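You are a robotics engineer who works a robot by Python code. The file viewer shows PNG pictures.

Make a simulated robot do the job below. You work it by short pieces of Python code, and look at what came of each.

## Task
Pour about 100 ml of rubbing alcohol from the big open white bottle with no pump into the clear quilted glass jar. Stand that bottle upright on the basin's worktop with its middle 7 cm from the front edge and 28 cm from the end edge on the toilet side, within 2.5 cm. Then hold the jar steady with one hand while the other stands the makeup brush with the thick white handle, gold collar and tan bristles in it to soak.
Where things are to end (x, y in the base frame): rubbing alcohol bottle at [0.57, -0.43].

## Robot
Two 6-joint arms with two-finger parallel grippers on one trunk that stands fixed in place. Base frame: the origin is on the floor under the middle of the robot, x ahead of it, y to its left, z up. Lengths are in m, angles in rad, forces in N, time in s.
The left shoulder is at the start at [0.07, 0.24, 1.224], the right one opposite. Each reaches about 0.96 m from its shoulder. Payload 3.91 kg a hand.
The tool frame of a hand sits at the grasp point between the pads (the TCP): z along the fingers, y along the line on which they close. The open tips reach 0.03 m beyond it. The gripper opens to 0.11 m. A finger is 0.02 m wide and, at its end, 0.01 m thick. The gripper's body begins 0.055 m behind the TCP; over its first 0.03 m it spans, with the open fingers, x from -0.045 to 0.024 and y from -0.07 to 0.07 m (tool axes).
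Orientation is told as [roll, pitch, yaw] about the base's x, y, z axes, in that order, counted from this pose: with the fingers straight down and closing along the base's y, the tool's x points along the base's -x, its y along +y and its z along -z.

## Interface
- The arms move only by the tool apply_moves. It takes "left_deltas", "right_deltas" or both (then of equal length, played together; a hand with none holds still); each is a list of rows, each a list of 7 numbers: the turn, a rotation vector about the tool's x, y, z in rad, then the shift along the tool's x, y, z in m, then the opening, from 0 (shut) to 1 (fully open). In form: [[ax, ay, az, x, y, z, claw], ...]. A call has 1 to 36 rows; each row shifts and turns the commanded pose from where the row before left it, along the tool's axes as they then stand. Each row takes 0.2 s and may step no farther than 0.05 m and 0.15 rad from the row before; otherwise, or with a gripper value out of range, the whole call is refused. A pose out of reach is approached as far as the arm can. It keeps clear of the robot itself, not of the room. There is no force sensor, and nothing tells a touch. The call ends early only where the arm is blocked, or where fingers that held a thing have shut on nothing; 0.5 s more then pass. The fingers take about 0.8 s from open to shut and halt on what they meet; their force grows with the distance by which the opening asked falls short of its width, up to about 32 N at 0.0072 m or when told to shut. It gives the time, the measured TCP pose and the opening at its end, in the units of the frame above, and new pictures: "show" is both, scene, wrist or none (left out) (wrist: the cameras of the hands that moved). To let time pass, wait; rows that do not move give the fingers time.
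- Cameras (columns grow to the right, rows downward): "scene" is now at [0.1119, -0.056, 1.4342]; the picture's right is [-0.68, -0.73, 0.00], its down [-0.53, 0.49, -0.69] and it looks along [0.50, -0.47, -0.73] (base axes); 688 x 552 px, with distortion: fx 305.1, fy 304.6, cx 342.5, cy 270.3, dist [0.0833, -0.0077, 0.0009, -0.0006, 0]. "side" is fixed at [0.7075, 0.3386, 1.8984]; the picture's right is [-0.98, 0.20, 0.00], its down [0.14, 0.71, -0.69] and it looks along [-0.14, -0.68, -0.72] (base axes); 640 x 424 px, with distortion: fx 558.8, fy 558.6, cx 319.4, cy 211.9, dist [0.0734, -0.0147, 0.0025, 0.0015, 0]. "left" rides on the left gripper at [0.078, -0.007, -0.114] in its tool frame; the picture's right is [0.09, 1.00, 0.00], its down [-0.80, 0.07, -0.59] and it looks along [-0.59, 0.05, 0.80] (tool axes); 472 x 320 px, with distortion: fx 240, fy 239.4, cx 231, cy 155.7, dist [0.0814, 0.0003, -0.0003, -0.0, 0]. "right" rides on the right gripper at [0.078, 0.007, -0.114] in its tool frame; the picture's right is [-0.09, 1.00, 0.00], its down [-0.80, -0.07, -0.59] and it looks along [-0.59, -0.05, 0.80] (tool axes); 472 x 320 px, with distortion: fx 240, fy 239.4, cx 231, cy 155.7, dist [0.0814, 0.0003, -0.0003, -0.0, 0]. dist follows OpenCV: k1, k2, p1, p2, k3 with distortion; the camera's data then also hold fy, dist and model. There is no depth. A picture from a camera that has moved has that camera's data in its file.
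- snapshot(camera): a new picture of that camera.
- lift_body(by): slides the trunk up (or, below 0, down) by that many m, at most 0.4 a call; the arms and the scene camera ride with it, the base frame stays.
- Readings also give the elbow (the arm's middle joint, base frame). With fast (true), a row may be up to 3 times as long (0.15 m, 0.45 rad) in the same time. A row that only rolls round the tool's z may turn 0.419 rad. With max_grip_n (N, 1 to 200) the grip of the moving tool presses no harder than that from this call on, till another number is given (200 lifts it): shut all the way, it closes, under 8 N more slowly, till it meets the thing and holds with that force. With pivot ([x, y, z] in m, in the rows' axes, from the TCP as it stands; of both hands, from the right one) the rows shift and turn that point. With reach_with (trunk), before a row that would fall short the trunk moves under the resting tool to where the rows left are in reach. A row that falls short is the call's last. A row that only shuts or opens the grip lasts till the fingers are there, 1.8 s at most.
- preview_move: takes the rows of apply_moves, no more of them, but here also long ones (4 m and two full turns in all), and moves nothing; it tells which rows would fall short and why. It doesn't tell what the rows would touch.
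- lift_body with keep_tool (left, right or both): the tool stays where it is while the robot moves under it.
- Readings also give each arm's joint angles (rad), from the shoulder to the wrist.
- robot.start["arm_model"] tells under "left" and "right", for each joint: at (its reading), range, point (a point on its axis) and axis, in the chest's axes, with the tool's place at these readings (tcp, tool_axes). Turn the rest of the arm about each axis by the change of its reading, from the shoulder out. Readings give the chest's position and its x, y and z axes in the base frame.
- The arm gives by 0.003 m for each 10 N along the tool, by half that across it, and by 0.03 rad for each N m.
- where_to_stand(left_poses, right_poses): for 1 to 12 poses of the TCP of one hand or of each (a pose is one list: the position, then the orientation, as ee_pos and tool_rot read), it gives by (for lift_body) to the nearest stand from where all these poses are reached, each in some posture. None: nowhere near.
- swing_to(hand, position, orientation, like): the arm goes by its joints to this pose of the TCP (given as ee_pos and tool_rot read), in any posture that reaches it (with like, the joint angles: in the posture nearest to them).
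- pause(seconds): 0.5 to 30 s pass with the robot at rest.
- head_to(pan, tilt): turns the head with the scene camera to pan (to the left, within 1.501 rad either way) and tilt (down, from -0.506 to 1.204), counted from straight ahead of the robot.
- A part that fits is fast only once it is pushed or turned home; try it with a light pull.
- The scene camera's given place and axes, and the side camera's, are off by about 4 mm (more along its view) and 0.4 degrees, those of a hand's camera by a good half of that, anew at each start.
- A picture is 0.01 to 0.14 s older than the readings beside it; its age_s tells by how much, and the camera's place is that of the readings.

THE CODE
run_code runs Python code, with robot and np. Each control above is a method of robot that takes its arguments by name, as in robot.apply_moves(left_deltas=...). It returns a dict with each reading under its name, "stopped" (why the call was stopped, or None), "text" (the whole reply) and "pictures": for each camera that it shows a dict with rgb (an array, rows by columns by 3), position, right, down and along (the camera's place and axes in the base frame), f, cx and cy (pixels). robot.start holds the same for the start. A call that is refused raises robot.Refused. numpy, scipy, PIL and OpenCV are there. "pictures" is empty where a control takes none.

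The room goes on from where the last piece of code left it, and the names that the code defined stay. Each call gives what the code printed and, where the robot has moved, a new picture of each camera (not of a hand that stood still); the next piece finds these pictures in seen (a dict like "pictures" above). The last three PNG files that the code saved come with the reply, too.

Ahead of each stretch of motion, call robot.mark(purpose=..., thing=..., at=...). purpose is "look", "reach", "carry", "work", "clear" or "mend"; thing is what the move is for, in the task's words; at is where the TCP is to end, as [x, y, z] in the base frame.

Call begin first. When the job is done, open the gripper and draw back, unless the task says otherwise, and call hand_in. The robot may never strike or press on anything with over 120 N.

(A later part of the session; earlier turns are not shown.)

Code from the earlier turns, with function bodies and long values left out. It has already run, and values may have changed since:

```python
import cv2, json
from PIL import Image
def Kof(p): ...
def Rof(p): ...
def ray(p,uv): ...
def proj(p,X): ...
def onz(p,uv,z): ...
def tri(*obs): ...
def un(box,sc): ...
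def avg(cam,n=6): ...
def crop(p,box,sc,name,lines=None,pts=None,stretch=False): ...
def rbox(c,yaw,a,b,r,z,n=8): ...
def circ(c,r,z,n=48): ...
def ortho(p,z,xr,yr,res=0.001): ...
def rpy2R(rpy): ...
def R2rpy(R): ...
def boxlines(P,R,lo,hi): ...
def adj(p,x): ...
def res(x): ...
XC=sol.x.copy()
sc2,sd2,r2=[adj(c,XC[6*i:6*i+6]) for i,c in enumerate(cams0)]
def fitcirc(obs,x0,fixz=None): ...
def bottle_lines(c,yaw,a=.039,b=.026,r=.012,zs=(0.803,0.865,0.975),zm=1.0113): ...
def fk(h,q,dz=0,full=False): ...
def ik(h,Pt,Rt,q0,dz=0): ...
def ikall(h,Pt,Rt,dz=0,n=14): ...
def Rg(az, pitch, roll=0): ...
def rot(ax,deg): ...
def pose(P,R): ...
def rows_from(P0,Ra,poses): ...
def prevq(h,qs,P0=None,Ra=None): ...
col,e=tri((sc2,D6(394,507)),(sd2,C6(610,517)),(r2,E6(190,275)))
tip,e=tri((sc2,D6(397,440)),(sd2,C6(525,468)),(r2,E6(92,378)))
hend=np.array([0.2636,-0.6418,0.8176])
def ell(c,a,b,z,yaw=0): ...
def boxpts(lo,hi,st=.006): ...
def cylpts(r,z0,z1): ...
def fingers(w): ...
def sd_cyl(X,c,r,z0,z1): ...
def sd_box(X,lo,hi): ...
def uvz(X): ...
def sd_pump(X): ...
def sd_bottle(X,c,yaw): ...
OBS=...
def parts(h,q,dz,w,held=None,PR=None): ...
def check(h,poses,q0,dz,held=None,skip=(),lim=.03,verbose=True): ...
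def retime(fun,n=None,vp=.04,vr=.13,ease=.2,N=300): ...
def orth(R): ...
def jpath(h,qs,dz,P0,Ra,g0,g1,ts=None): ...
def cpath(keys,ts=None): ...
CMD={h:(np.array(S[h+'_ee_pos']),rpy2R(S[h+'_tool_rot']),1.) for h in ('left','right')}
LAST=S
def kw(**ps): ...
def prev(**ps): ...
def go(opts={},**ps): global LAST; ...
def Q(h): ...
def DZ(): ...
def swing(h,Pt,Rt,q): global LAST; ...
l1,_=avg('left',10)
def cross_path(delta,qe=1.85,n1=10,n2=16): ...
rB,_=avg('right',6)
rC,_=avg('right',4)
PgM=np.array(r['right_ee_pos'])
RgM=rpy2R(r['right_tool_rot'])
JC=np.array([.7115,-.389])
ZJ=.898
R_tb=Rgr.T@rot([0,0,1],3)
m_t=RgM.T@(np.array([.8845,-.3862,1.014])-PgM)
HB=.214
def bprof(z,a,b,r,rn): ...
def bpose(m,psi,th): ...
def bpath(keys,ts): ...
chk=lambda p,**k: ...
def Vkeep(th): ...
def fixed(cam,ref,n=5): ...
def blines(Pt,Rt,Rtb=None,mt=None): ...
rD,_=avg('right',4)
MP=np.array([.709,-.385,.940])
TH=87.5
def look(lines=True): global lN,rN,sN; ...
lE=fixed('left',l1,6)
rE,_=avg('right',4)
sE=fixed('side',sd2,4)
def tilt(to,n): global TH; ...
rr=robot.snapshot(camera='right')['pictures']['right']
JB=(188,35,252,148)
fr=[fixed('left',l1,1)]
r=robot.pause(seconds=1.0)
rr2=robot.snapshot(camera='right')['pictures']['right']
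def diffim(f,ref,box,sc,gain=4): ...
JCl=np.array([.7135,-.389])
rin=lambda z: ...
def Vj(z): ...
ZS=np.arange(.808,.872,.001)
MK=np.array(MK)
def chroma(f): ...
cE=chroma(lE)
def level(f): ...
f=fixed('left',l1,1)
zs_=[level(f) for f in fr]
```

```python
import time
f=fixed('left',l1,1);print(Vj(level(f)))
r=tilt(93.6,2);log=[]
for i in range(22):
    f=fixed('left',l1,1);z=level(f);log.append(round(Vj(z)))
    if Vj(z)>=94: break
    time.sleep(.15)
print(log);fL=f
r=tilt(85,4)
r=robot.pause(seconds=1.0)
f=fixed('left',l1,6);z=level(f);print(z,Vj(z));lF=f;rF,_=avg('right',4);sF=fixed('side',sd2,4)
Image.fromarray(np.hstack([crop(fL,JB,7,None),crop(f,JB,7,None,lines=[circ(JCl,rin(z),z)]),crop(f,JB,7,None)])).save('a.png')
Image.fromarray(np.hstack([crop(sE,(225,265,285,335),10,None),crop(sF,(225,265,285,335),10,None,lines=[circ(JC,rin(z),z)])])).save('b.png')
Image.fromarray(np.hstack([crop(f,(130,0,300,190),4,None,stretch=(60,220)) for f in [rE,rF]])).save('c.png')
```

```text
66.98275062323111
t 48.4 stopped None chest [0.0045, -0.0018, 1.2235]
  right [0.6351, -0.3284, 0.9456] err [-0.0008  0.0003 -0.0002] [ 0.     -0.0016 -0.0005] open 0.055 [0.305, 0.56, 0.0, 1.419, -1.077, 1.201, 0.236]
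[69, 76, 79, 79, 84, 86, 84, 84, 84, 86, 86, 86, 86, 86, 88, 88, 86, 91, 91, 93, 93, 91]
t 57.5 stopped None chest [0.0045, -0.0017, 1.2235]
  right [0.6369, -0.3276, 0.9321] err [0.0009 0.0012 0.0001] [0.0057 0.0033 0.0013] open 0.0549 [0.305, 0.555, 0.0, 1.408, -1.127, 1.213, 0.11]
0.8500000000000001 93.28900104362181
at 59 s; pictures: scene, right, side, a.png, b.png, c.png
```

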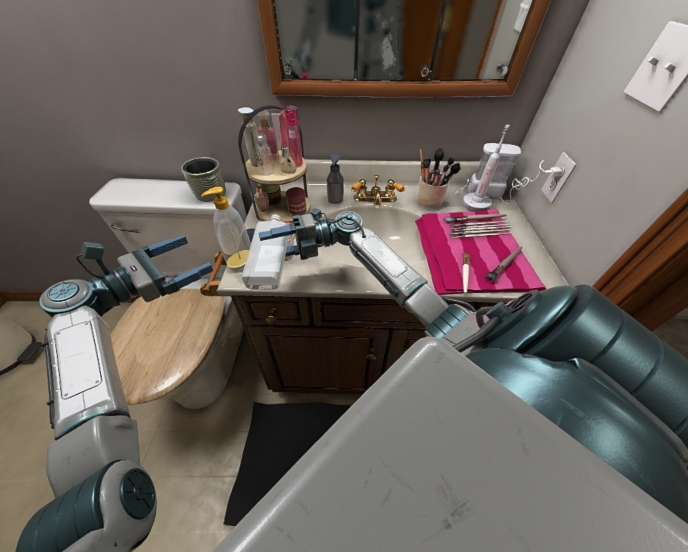

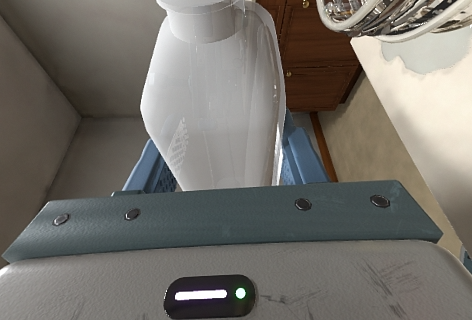

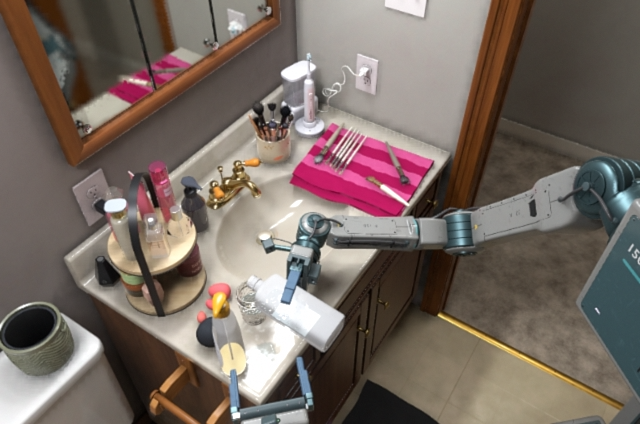

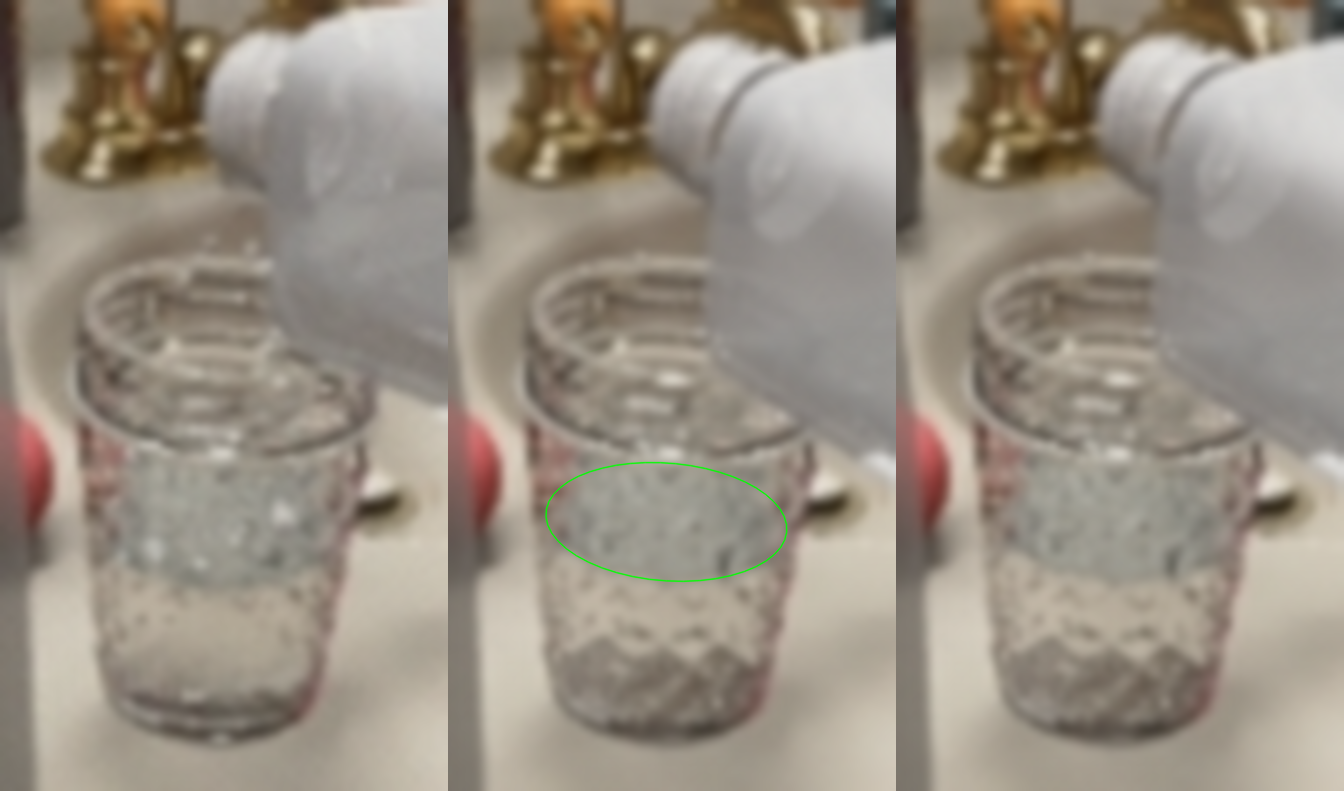

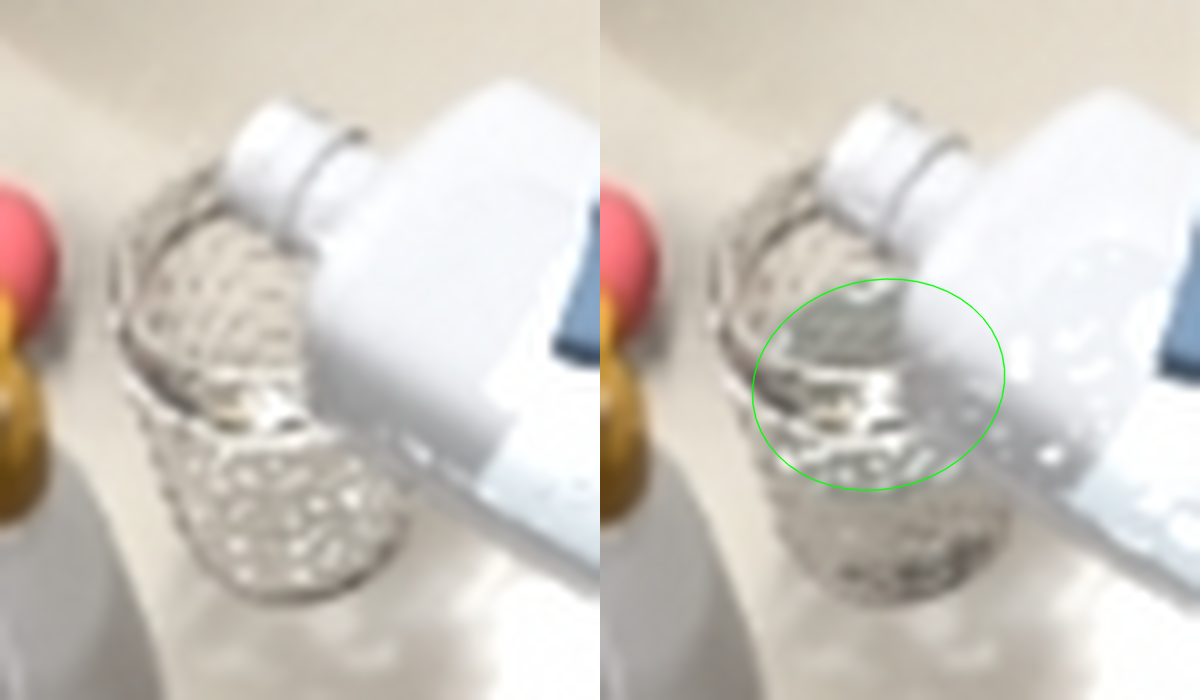

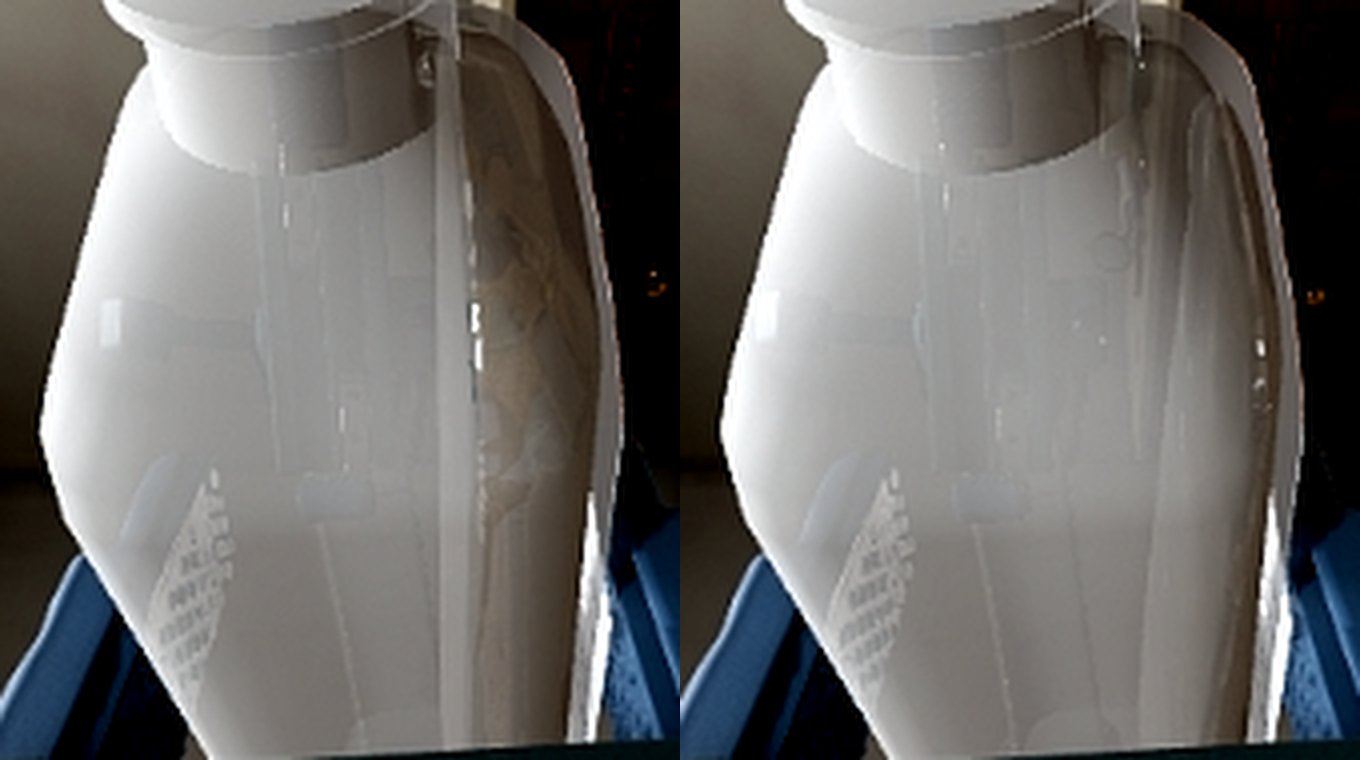

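```python
lF=fixed('left',l1,12);rF,_=avg('right',8);sF=fixed('side',sd2,8);cF,_=avg('scene',8)
for nm,q in dict(E=[0.304,0.56,0,1.417,-1.117,1.208,0.147],a=[0.304,0.56,0,1.419,-1.098,1.204,0.197],b=[0.305,0.56,0,1.419,-1.08,1.201,0.222],c=[0.305,0.56,0,1.419,-1.077,1.201,0.236],F=[0.305,0.555,0,1.408,-1.127,1.213,0.11]).items():
    Rb=fk('right',q)[1]@R_tb;print(nm,np.degrees(np.arccos(Rb[2,2])),np.degrees(np.arcsin(Rb[2,0])))
# jar outline widths in the left view
gI=l1['rgb'].astype(float).mean(2)
for row in (100,106,112,118,124,129):
    print(row,np.round(gI[row,196:208]).astype(int),np.round(gI[row,230:244]).astype(int))
crop(rD,(330,0,472,130),7,'a.png',lines=[circ(JC,.032,ZJ),circ(JC,.029,ZJ)])
crop(lF,(215,30,420,170),6,'b.png',stretch=(90,220))
crop(sF,(245,262,355,360),9,'c.png',stretch=(150,255))
```

```text
E 87.1955876200872 -0.16199225863625843
a 90.52874968011034 -0.17955752780852394
b 92.51164604007153 0.1982229603416826
c 93.37955389878238 0.06648563220737409
F 85.33537922822715 0.024029803313763896
100 [204 203 179 122 113 131 128 121 124 118 106 124] [158 159 165 168 159 151 162 178 155 126 154 178 180 179]
106 [190 192 182 135 105 106 121 151 174 169 154 161] [159 155 167 161 141 125 155 171 149 115 101  90  76  63]
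112 [150 160 166 157 115 103 118 120 130 145 162 172] [184 174 161 174 184 171 155 169 198 210 209 205 204 206]
118 [195 194 194 194 175 141 139 139 156 160 147 142] [186 186 184 189 176 144 156 195 203 201 200 201 202 202]
124 [208 208 208 208 198 170 154 164 180 186 184 176] [173 181 171 143 124 165 200 203 200 200 200 200 200 200]
129 [207 206 206 207 201 168 140 150 159 158 151 143] [151 136 130 108 156 190 193 193 193 193 193 193 194 195]
at 59 s; pictures: a.png, b.png, c.png
```

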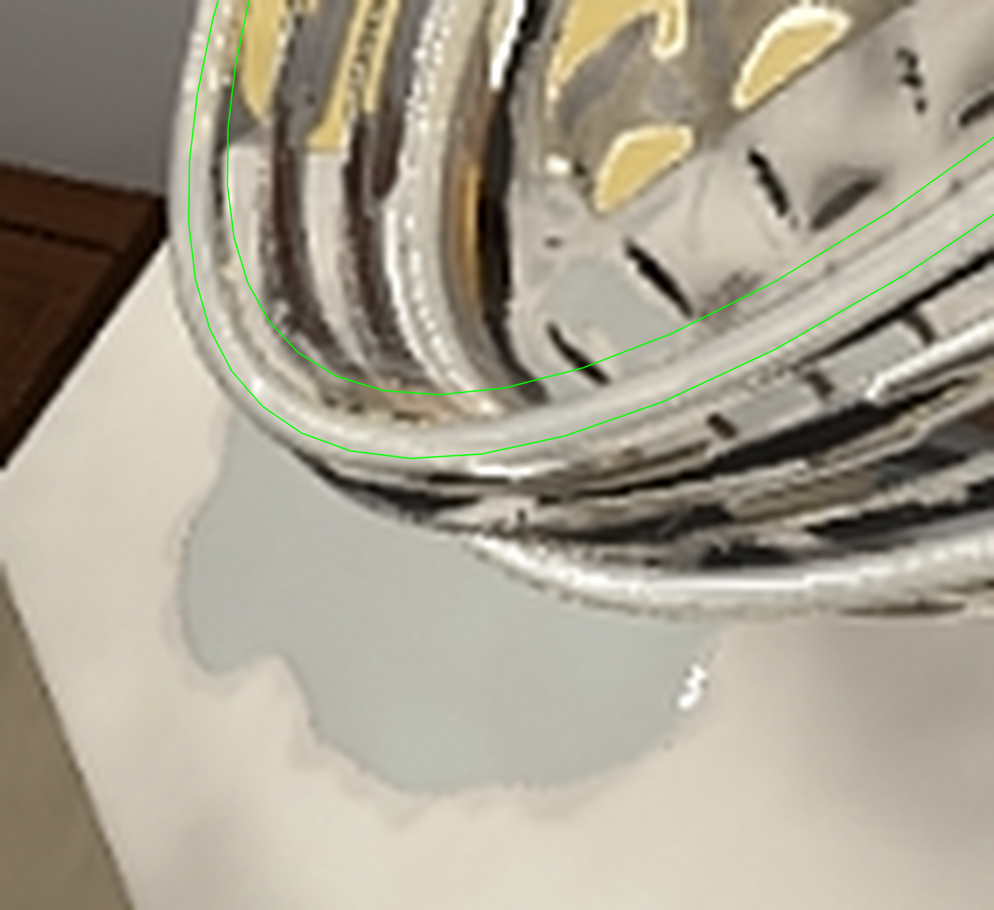

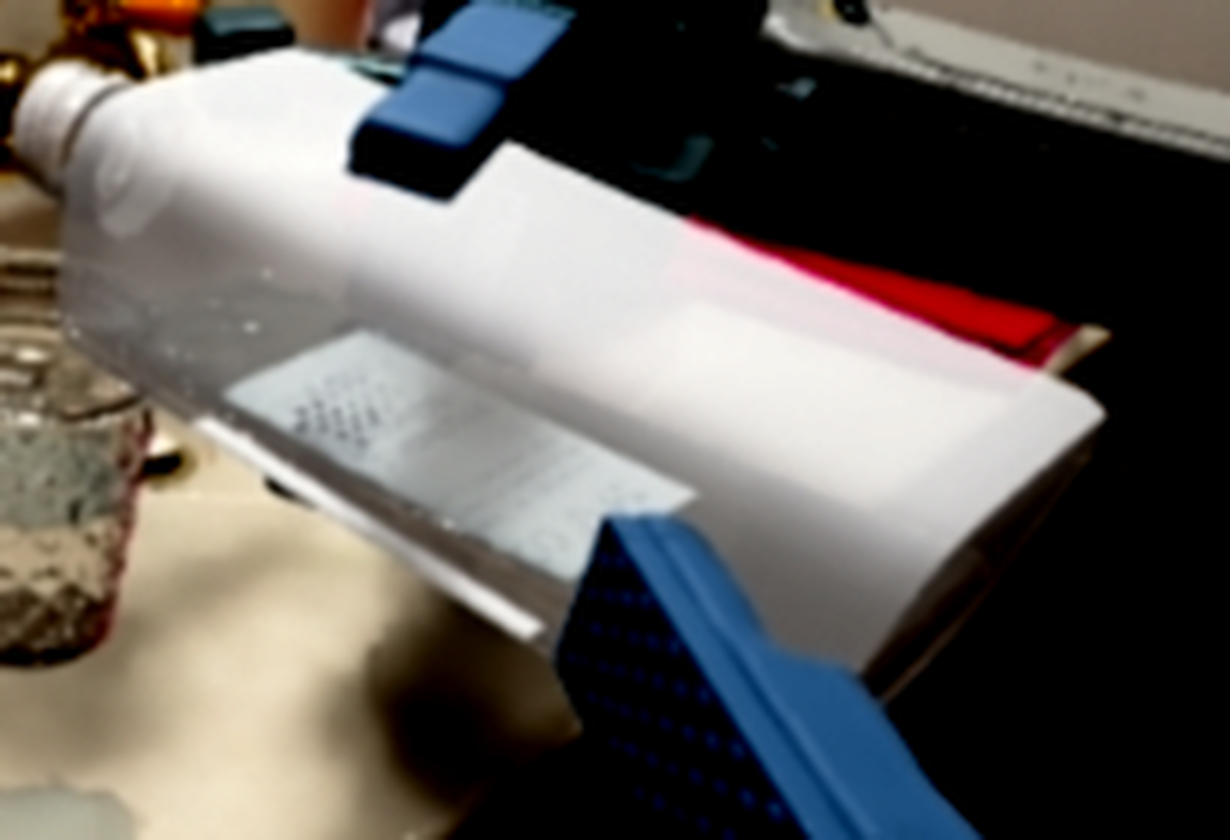

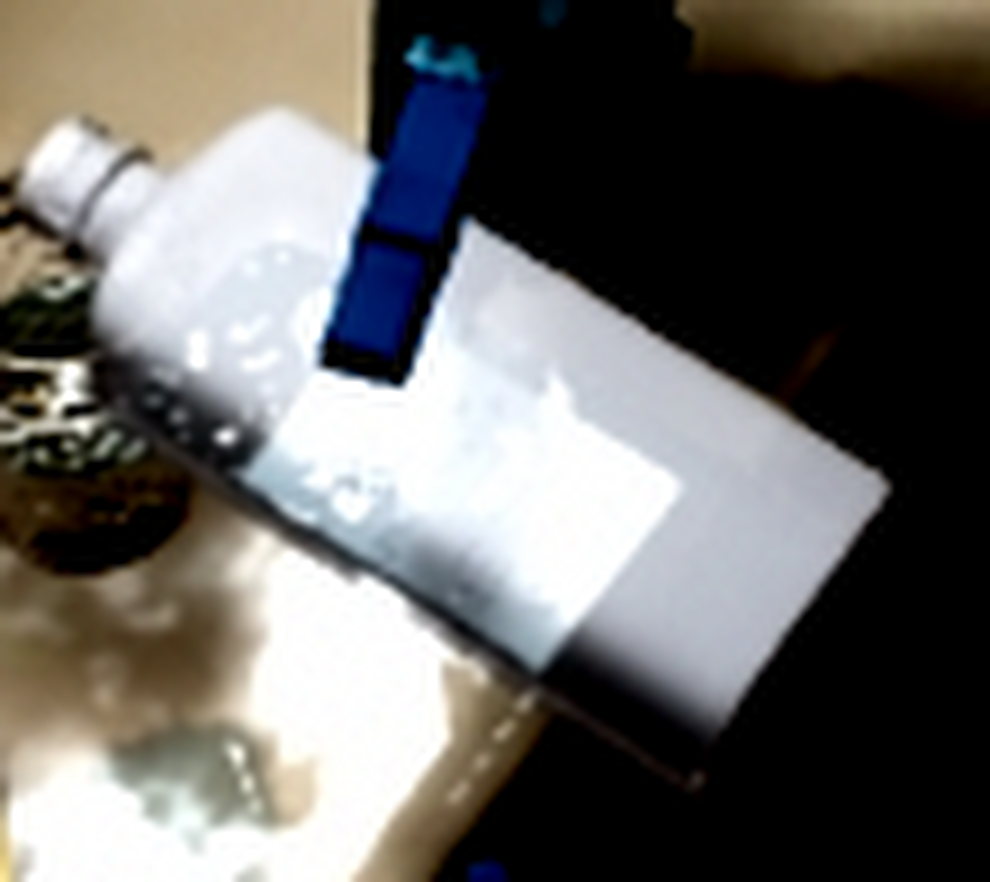

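```python
TG=np.array([.573,-.429]);PSI=42
Rb=rot([0,0,1],PSI)@rot([1,0,0],1.1);Rpl=Rb@R_tb.T
Ppl=np.r_[TG-.012*np.array([np.cos(np.radians(PSI)),np.sin(np.radians(PSI))]),.9215];mpl=Ppl+Rpl@m_t
keys=[[*MP,45,85],[.70,-.38,.975,45,68],[.645,-.392,1.03,44,36],[mpl[0]+.008,mpl[1]+.003,1.05,PSI,6],[*(mpl+[0,0,.012]),PSI,1.1]]
pc=retime(bpath(keys,[0,.2,.5,.82,1]),vp=.02,vr=.10,ease=.25)
chk(pc,skip=('bottle',),lim=.05)
t=robot.preview_move(**kw(right=pc))['text'];print(t)
if t.startswith('every'):
    robot.mark(purpose='carry',thing='rubbing alcohol bottle',at=Ppl.tolist())
    r=go(right=pc)
    Pn,Rn=CMD['right'][:2]
    R_tb2=R_tb@rot([1,0,0],-1.1);m_t2=m_t+R_tb@np.array([0,.0018,0])
    l4=fixed('left',l1);s4=fixed('side',sd2);c4,_=avg('scene',4);c4=adj(c4,XC[:6])
    Ls=blines(Pn,Rn,R_tb2,m_t2)
    crop(l4,(190,0,380,170),6,'a.png',lines=Ls);crop(s4,(220,200,380,340),7,'b.png',lines=Ls);crop(c4,(290,180,400,300),8,'c.png',lines=Ls)
```

```text
right 21 rows; qmin [-0.09  0.55  0.    1.39 -1.28  0.68 -1.12] qmax [ 0.31  1.05  0.    1.76 -1.09  1.22  0.09] end [-0.09  1.02  0.    1.72 -1.09  0.68 -1.12]
  near: {('body', 'jar'): (0.034, 4), ('cam', 'jar'): (0.048, 0), ('fing', 'jar'): (0.038, 5), ('held', 'top'): (0.009, 20), ('held', 'jar'): (0.015, 0), ('held', 'pump'): (0.046, 2)}
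every row is in reach
t 64.0 stopped None chest [0.0024, -0.0035, 1.2234]
  right [0.5634, -0.4369, 0.9333] err [-0.0007  0.0001 -0.0002] [0.0014 0.0045 0.0027] open 0.0549 [-0.094, 1.033, 0.0, 1.74, -1.089, 0.668, -1.11]
at 64 s; pictures: scene, right, side, a.png, b.png, c.png
```

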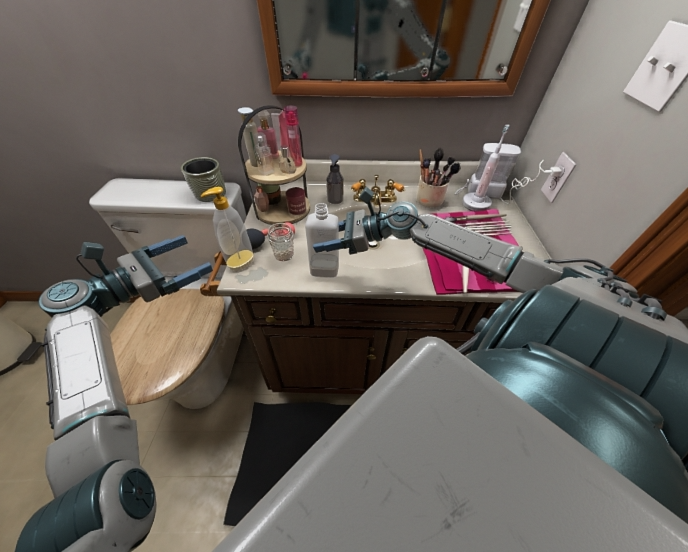

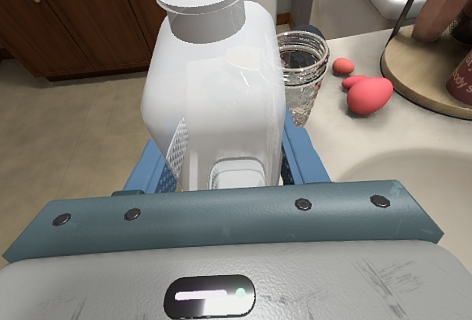

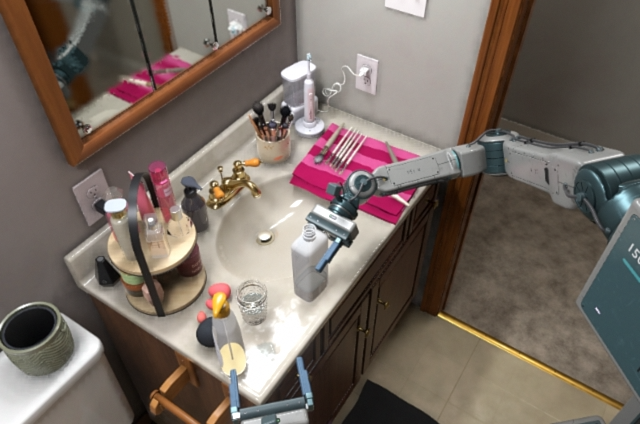

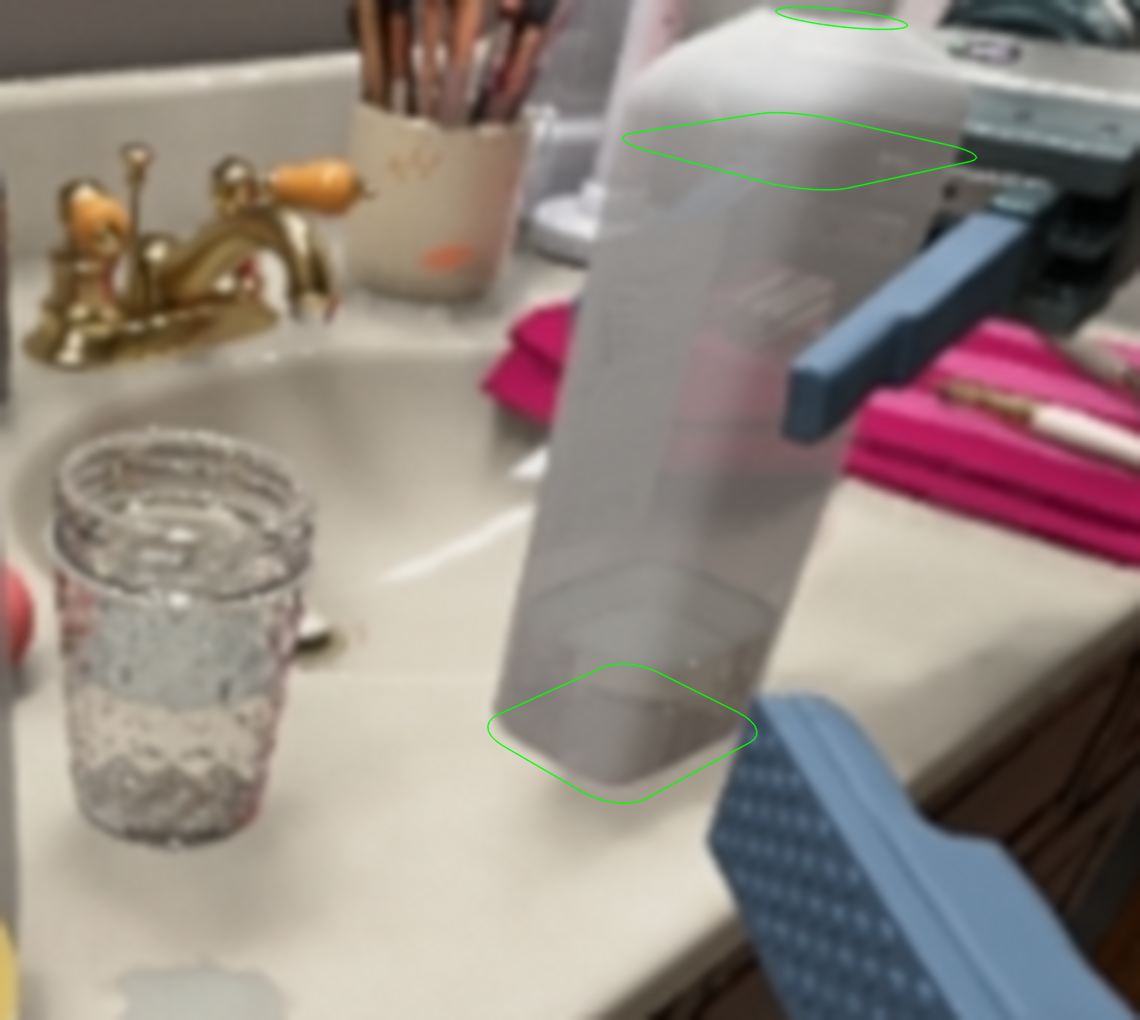

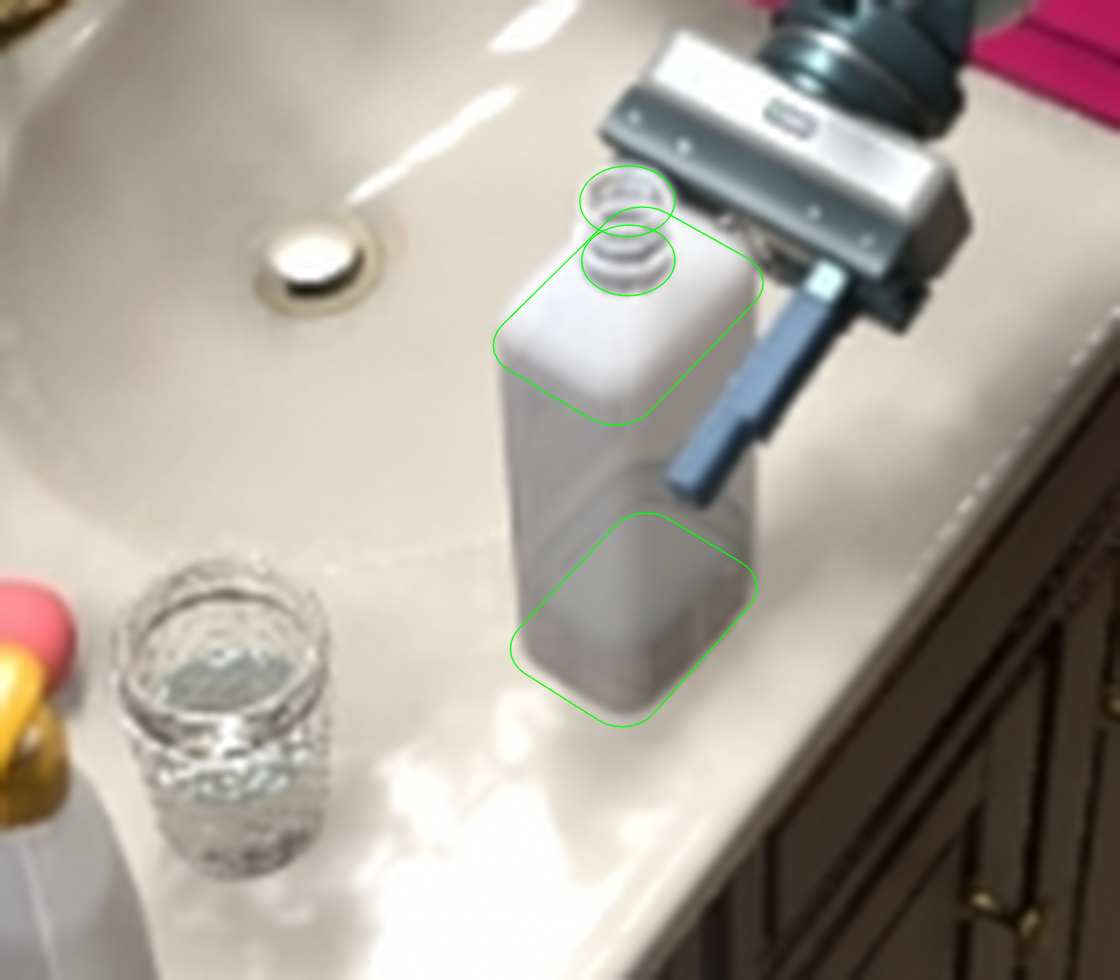

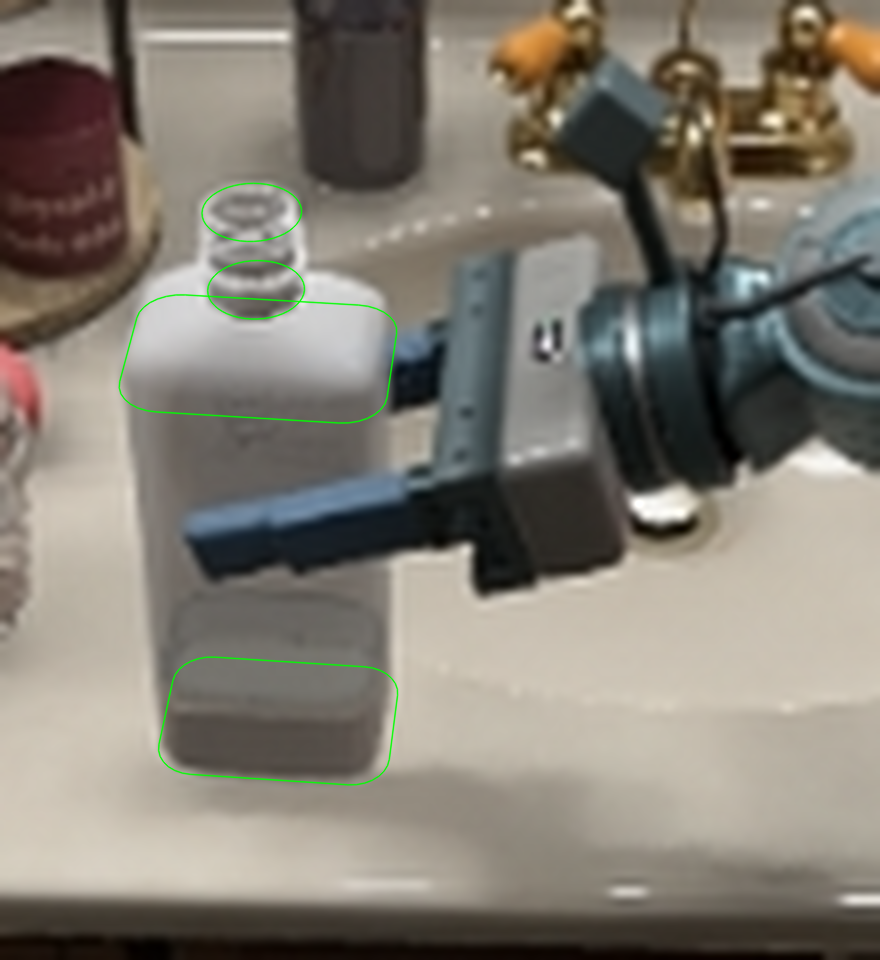

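```python
def lv(z): return ((rbox([0,0],0,.0375,.0265,.012,z)-[0,0,HB])@R_tb2.T+m_t2)@Rn.T+Pn
a=crop(c4,(305,245,345,282),14,None,lines=[lv(.034)],stretch=(60,180));b=crop(s4,(288,260,333,305),12,None,lines=[lv(.034)],stretch=(100,220));Image.fromarray(np.hstack([a,b[:a.shape[0]]])).save('a.png')
L0=[rbox([.8845,-.388],np.radians(2.3),.0375,.0265,.012,.8615)]
a=crop(sd2,(148,295,198,345),11,None,lines=L0,stretch=(100,220));b=crop(rB,(212,92,267,167),8,None,lines=L0,stretch=(80,200));Image.fromarray(np.hstack([a,b[:550]])).save('b.png')
rG,_=avg('right',4);rG.update({k:v for k,v in zip(('right','down','along'),Rof(rC)@RgM@Rn.T)});rG['position']=Pn+Rn@RgM.T@(rC['position']-PgM)
def lv0(z): return ((rbox([0,0],0,.0375,.0265,.012,z)-[0,0,HB])@R_tb2.T+m_t2)@RgM.T+PgM
a=crop(rC,(195,125,280,192),7,None,lines=[lv0(.0615)],stretch=(100,230));b=crop(rG,(195,125,280,192),7,None,lines=[lv(.034)],stretch=(100,230));Image.fromarray(np.hstack([a,b])).save('c.png')
```

```text
at 64 s; pictures: a.png, b.png, c.png
```

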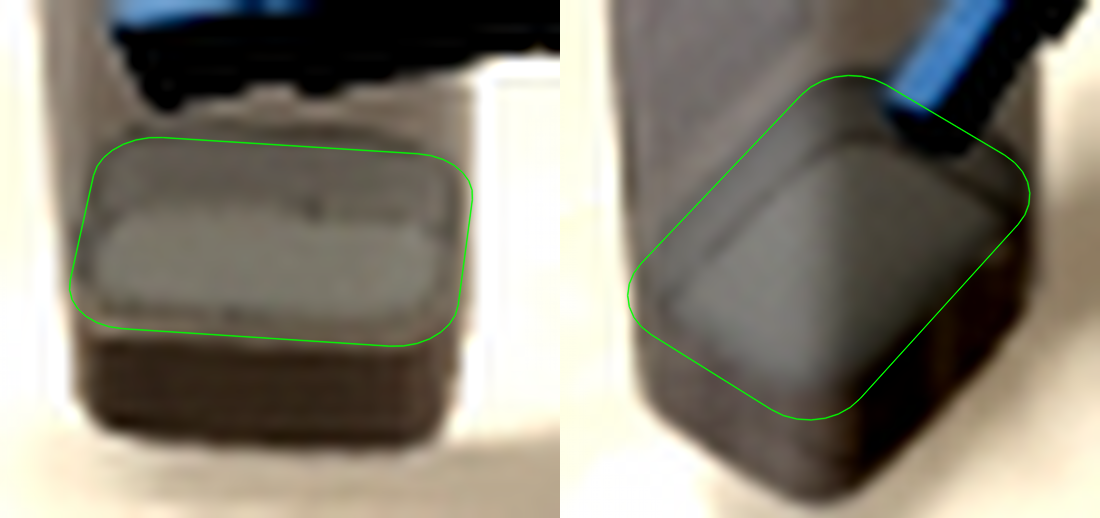

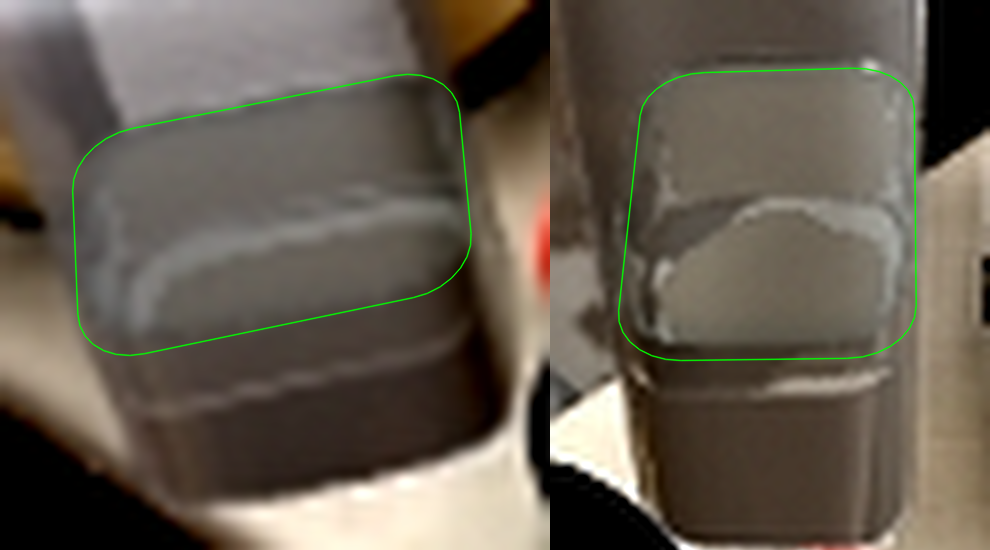

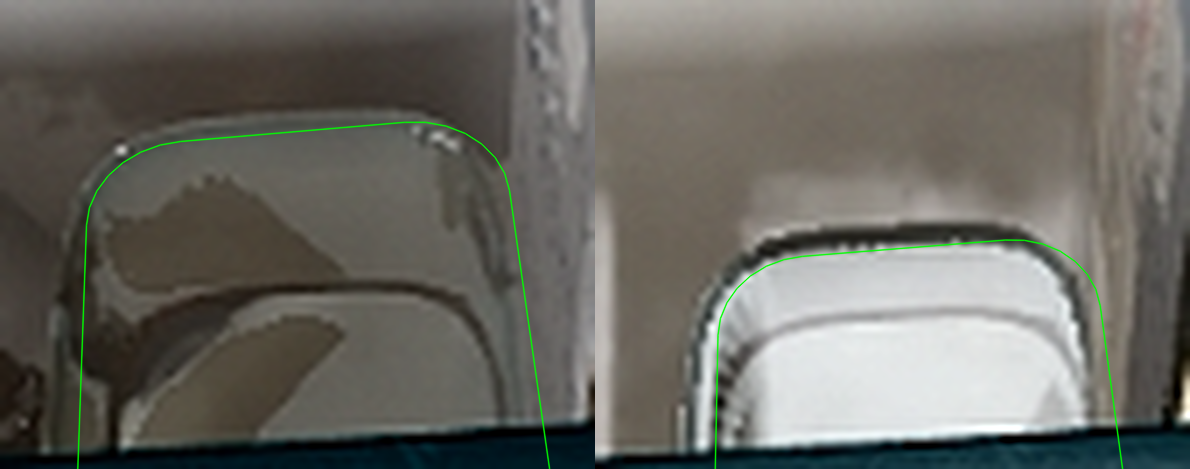

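```python
p=[(Ppl+[0,0,dz],Rpl,0.) for dz in (.008,.004,.0015,0,-.001)]
r=go(right=p)
rH=robot.snapshot(camera='right')['pictures']['right']
robot.mark(purpose='clear',thing='rubbing alcohol bottle',at=(Ppl-.1*Rpl[:,2]).tolist())
r=go(right=[(Ppl+[0,0,-.001],Rpl,g_) for g_ in (.52,.76)])
rI=robot.snapshot(camera='right')['pictures']['right']
Image.fromarray(np.hstack([crop(f,(110,0,340,190),2,None) for f in [rG,rH,rI]])).save('a.png')
```

```text
t 65.2 stopped None chest [0.0023, -0.0034, 1.2234]
  right [0.5644, -0.4372, 0.9218] err [ 0.0003 -0.0002  0.0013] [0.0037 0.0038 0.0015] open 0.0549 [-0.091, 0.998, 0.0, 1.721, -1.108, 0.684, -1.129]
t 66.0 stopped None chest [0.0023, -0.0034, 1.2234]
  right [0.5642, -0.4359, 0.9208] err [0.0001 0.0011 0.0003] [0.0042 0.0042 0.0024] open 0.0832 [-0.089, 0.995, 0.0, 1.717, -1.108, 0.688, -1.133]
at 66 s; pictures: scene, right, side, a.png
```

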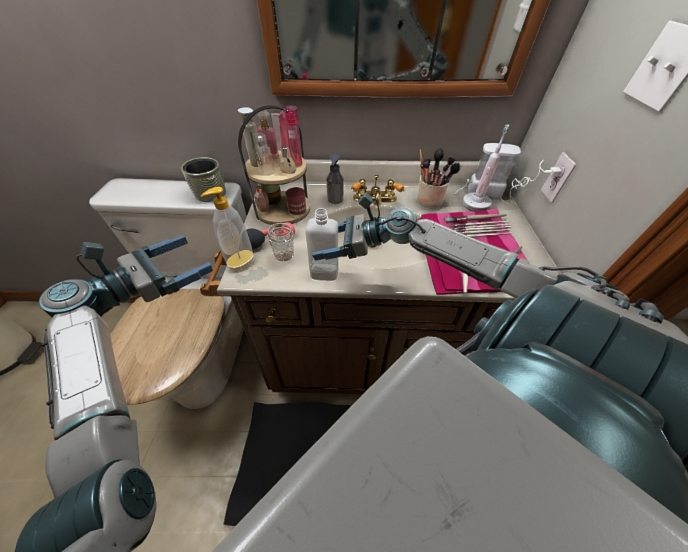

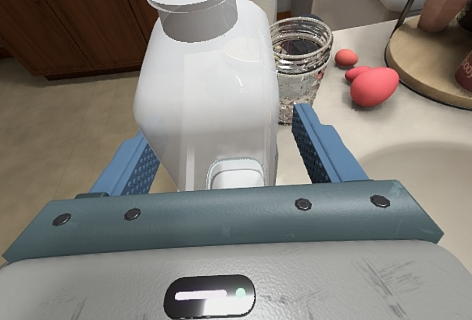

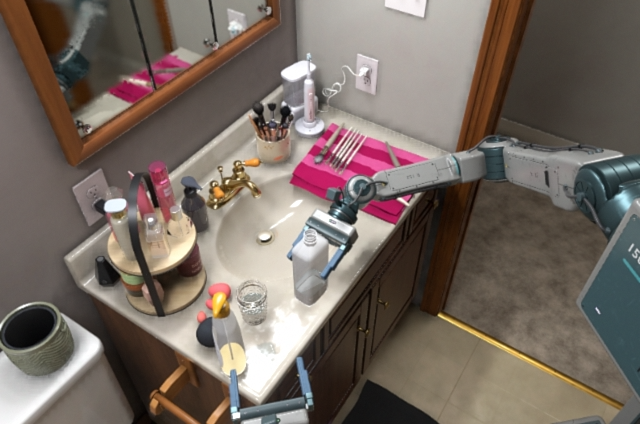

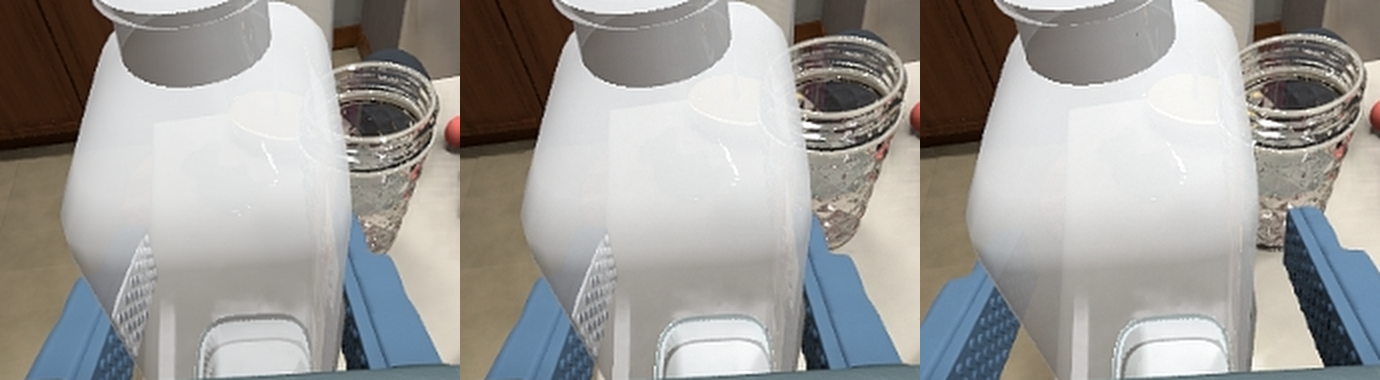

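```python
def lift(by,keep=None):
    global LAST
    z0=LAST['chest position'][2]
    r=robot.lift_body(by=by,**({'keep_tool':keep} if keep else {}));LAST=r;print(r['text'])
    for h in ('left','right'):
        if keep not in (h,'both'): CMD[h]=(CMD[h][0]+[0,0,by],CMD[h][1],CMD[h][2])
        print(h,'cmd err',np.array(r[h+'_ee_pos'])-CMD[h][0])
    return r
robot.mark(purpose='clear',thing='rubbing alcohol bottle',at=(CMD['right'][0]+[0,0,.19]).tolist())
r=lift(.19)
s5=fixed('side',sd2);c5,_=avg('scene',4);c5=adj(c5,XC[:6])
BL=bottle_lines(TG,np.radians(PSI),a=.039,b=.028,zs=(.803,.962),zm=1.014)
crop(s5,(270,200,380,330),7,'a.png',lines=BL)
```

```text
t: 69.1
left_ee_pos: [0.7016, -0.1458, 1.1481]
left_tool_rot: [-0.038, 1.519, 1.53]
left_opening: 0.1101
left_joint angles: [0.731, -0.309, 0.0, 0.942, 1.269, -1.398, 1.698]
left_elbow: [0.3483, 0.1166, 1.1357]
right_ee_pos: [0.566, -0.437, 1.1107]
right_tool_rot: [-0.075, 1.238, -2.478]
right_opening: 0.0832
right_joint angles: [-0.091, 0.998, 0.0, 1.719, -1.105, 0.684, -1.133]
right_elbow: [0.0702, -0.5842, 1.1902]
trunk travel left (down, up): [-0.909, 0.031]
chest position: [0.0047, -0.0034, 1.4131]
chest axes: [[1.0, 0.0, -0.0031], [0.0, 1.0, 0.0023], [0.0031, -0.0023, 1.0]]
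head pan, tilt: [-0.752, 0.81]
left cmd err [ 0.0016 -0.0008 -0.0019]
right cmd err [0.0019 0.     0.0002]
at 69 s; pictures: scene, right, left, side, a.png
```

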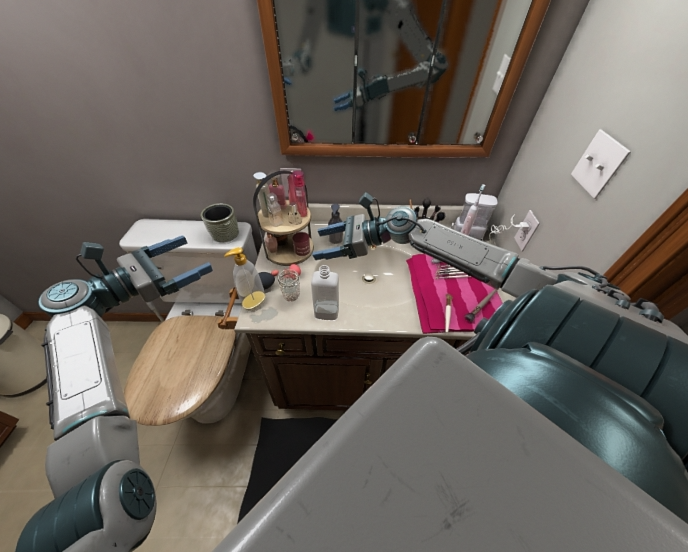

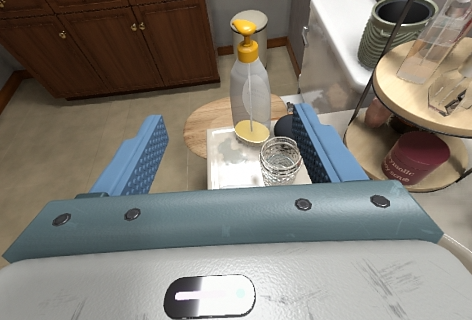

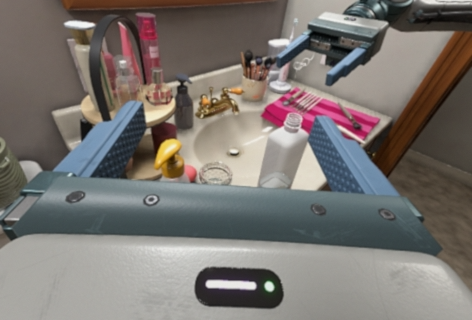

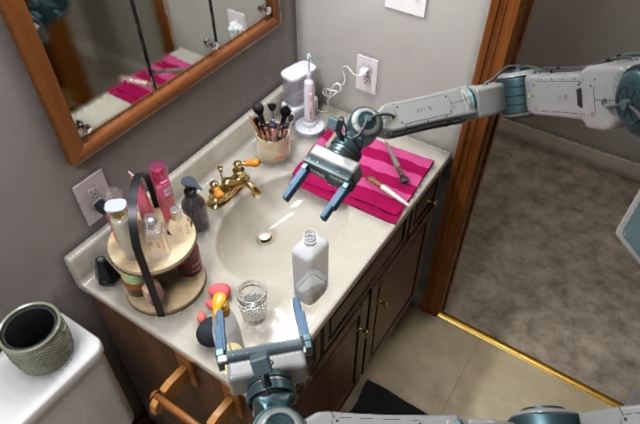

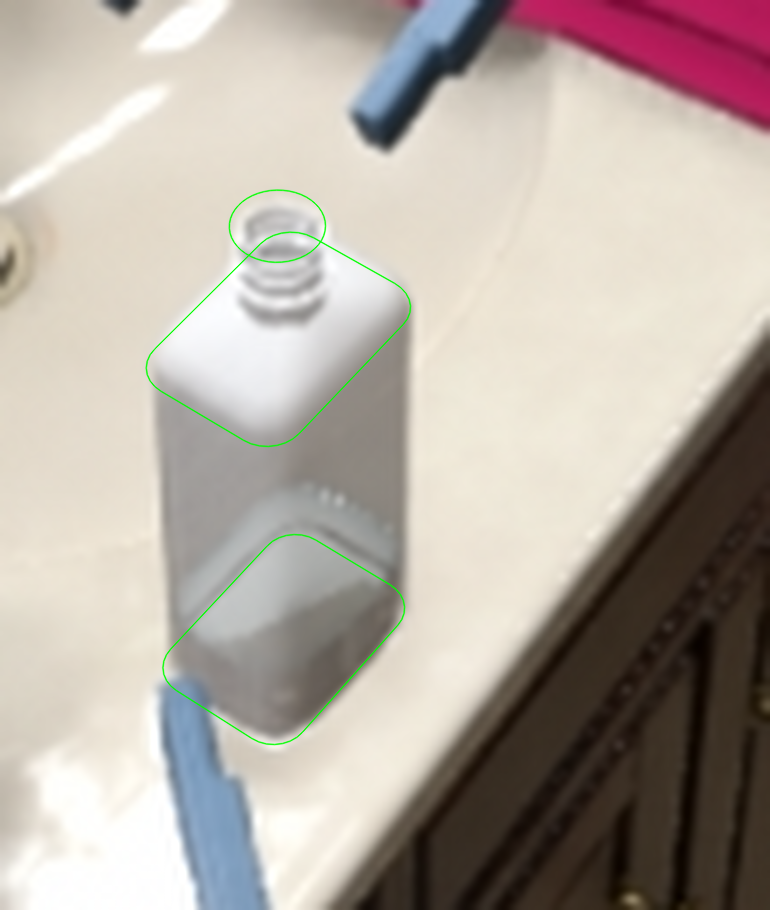

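```python
OBS['bottle']=lambda X:sd_bottle(X,TG,PSI)-.002
OBS.pop('lefthand')
OBS['cup']=lambda X:sd_cyl(X,(.58,-.95),.08,.8,1.02)
bd=(col-hend);bd[2]=0;bd/=np.linalg.norm(bd);BAZ=np.degrees(np.arctan2(bd[1],bd[0]))
Rbr=Rg(BAZ,90,180);Pbr=hend+.083*bd;Pbr[2]=.843
Ppb=Pbr-.025*bd+[0,0,.06]
dz=DZ();qpb,e=ik('right',Ppb,Rbr,[-0.33,1.01,0.0,1.2,-1.98,1.07,-2.47],dz);print(qpb,e)
p=retime(jpath('right',[Q('right'),qpb],dz,*CMD['right'][:2],.76,.41),vp=.04,vr=.12,ease=.25)
check('right',p,Q('right'),dz,lim=.08);print(np.array([a[0] for a in p[::3]]))
t=robot.preview_move(**kw(right=p+[(Pbr,Rbr,.41)]))['text'];print(t)
if t.startswith('every'):
    robot.mark(purpose='reach',thing='makeup brush with the thick white handle',at=Pbr.tolist())
    r=go(right=p)
    rJ,_=avg('right',6)
    crop(rJ,(140,0,330,200),5,'a.png',lines=[np.array([hend,col,tip])],pts=[hend,col,tip,Pbr-[0,0,.022]])
```

```text
[-0.6943  1.3449  0.      1.4754 -1.7171  0.8588 -2.2395] 2.170483592903699e-08
right 21 rows; qmin [-0.69  0.99  0.    1.48 -1.72  0.7  -2.24] qmax [-0.09  1.34  0.    1.7  -1.11  0.86 -1.15] end [-0.69  1.34  0.    1.48 -1.72  0.86 -2.24]
  near: {('fing', 'top'): (0.07, 16), ('fing', 'bottle'): (0.035, 4), ('fore', 'door'): (0.064, 20), ('elbow', 'wall'): (0.064, 20), ('elbow', 'door'): (0.039, 20)}
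[[ 0.5629 -0.4384  1.1081]
 [ 0.5447 -0.4584  1.0741]
 [ 0.5014 -0.5013  1.0145]
 [ 0.4487 -0.5495  0.9648]
 [ 0.3923 -0.5999  0.9298]
 [ 0.3361 -0.651   0.9094]
 [ 0.3002 -0.685   0.9035]]
every row is in reach
t 73.7 stopped None chest [0.0022, -0.0036, 1.4126]
  right [0.2952, -0.6925, 0.9034] err [ 0.0015 -0.0011  0.0004] [0.0025 0.0074 0.0017] open 0.0453 [-0.73, 1.377, 0.0, 1.494, -1.698, 0.831, -2.22]
at 74 s; pictures: scene, right, side, a.png
```

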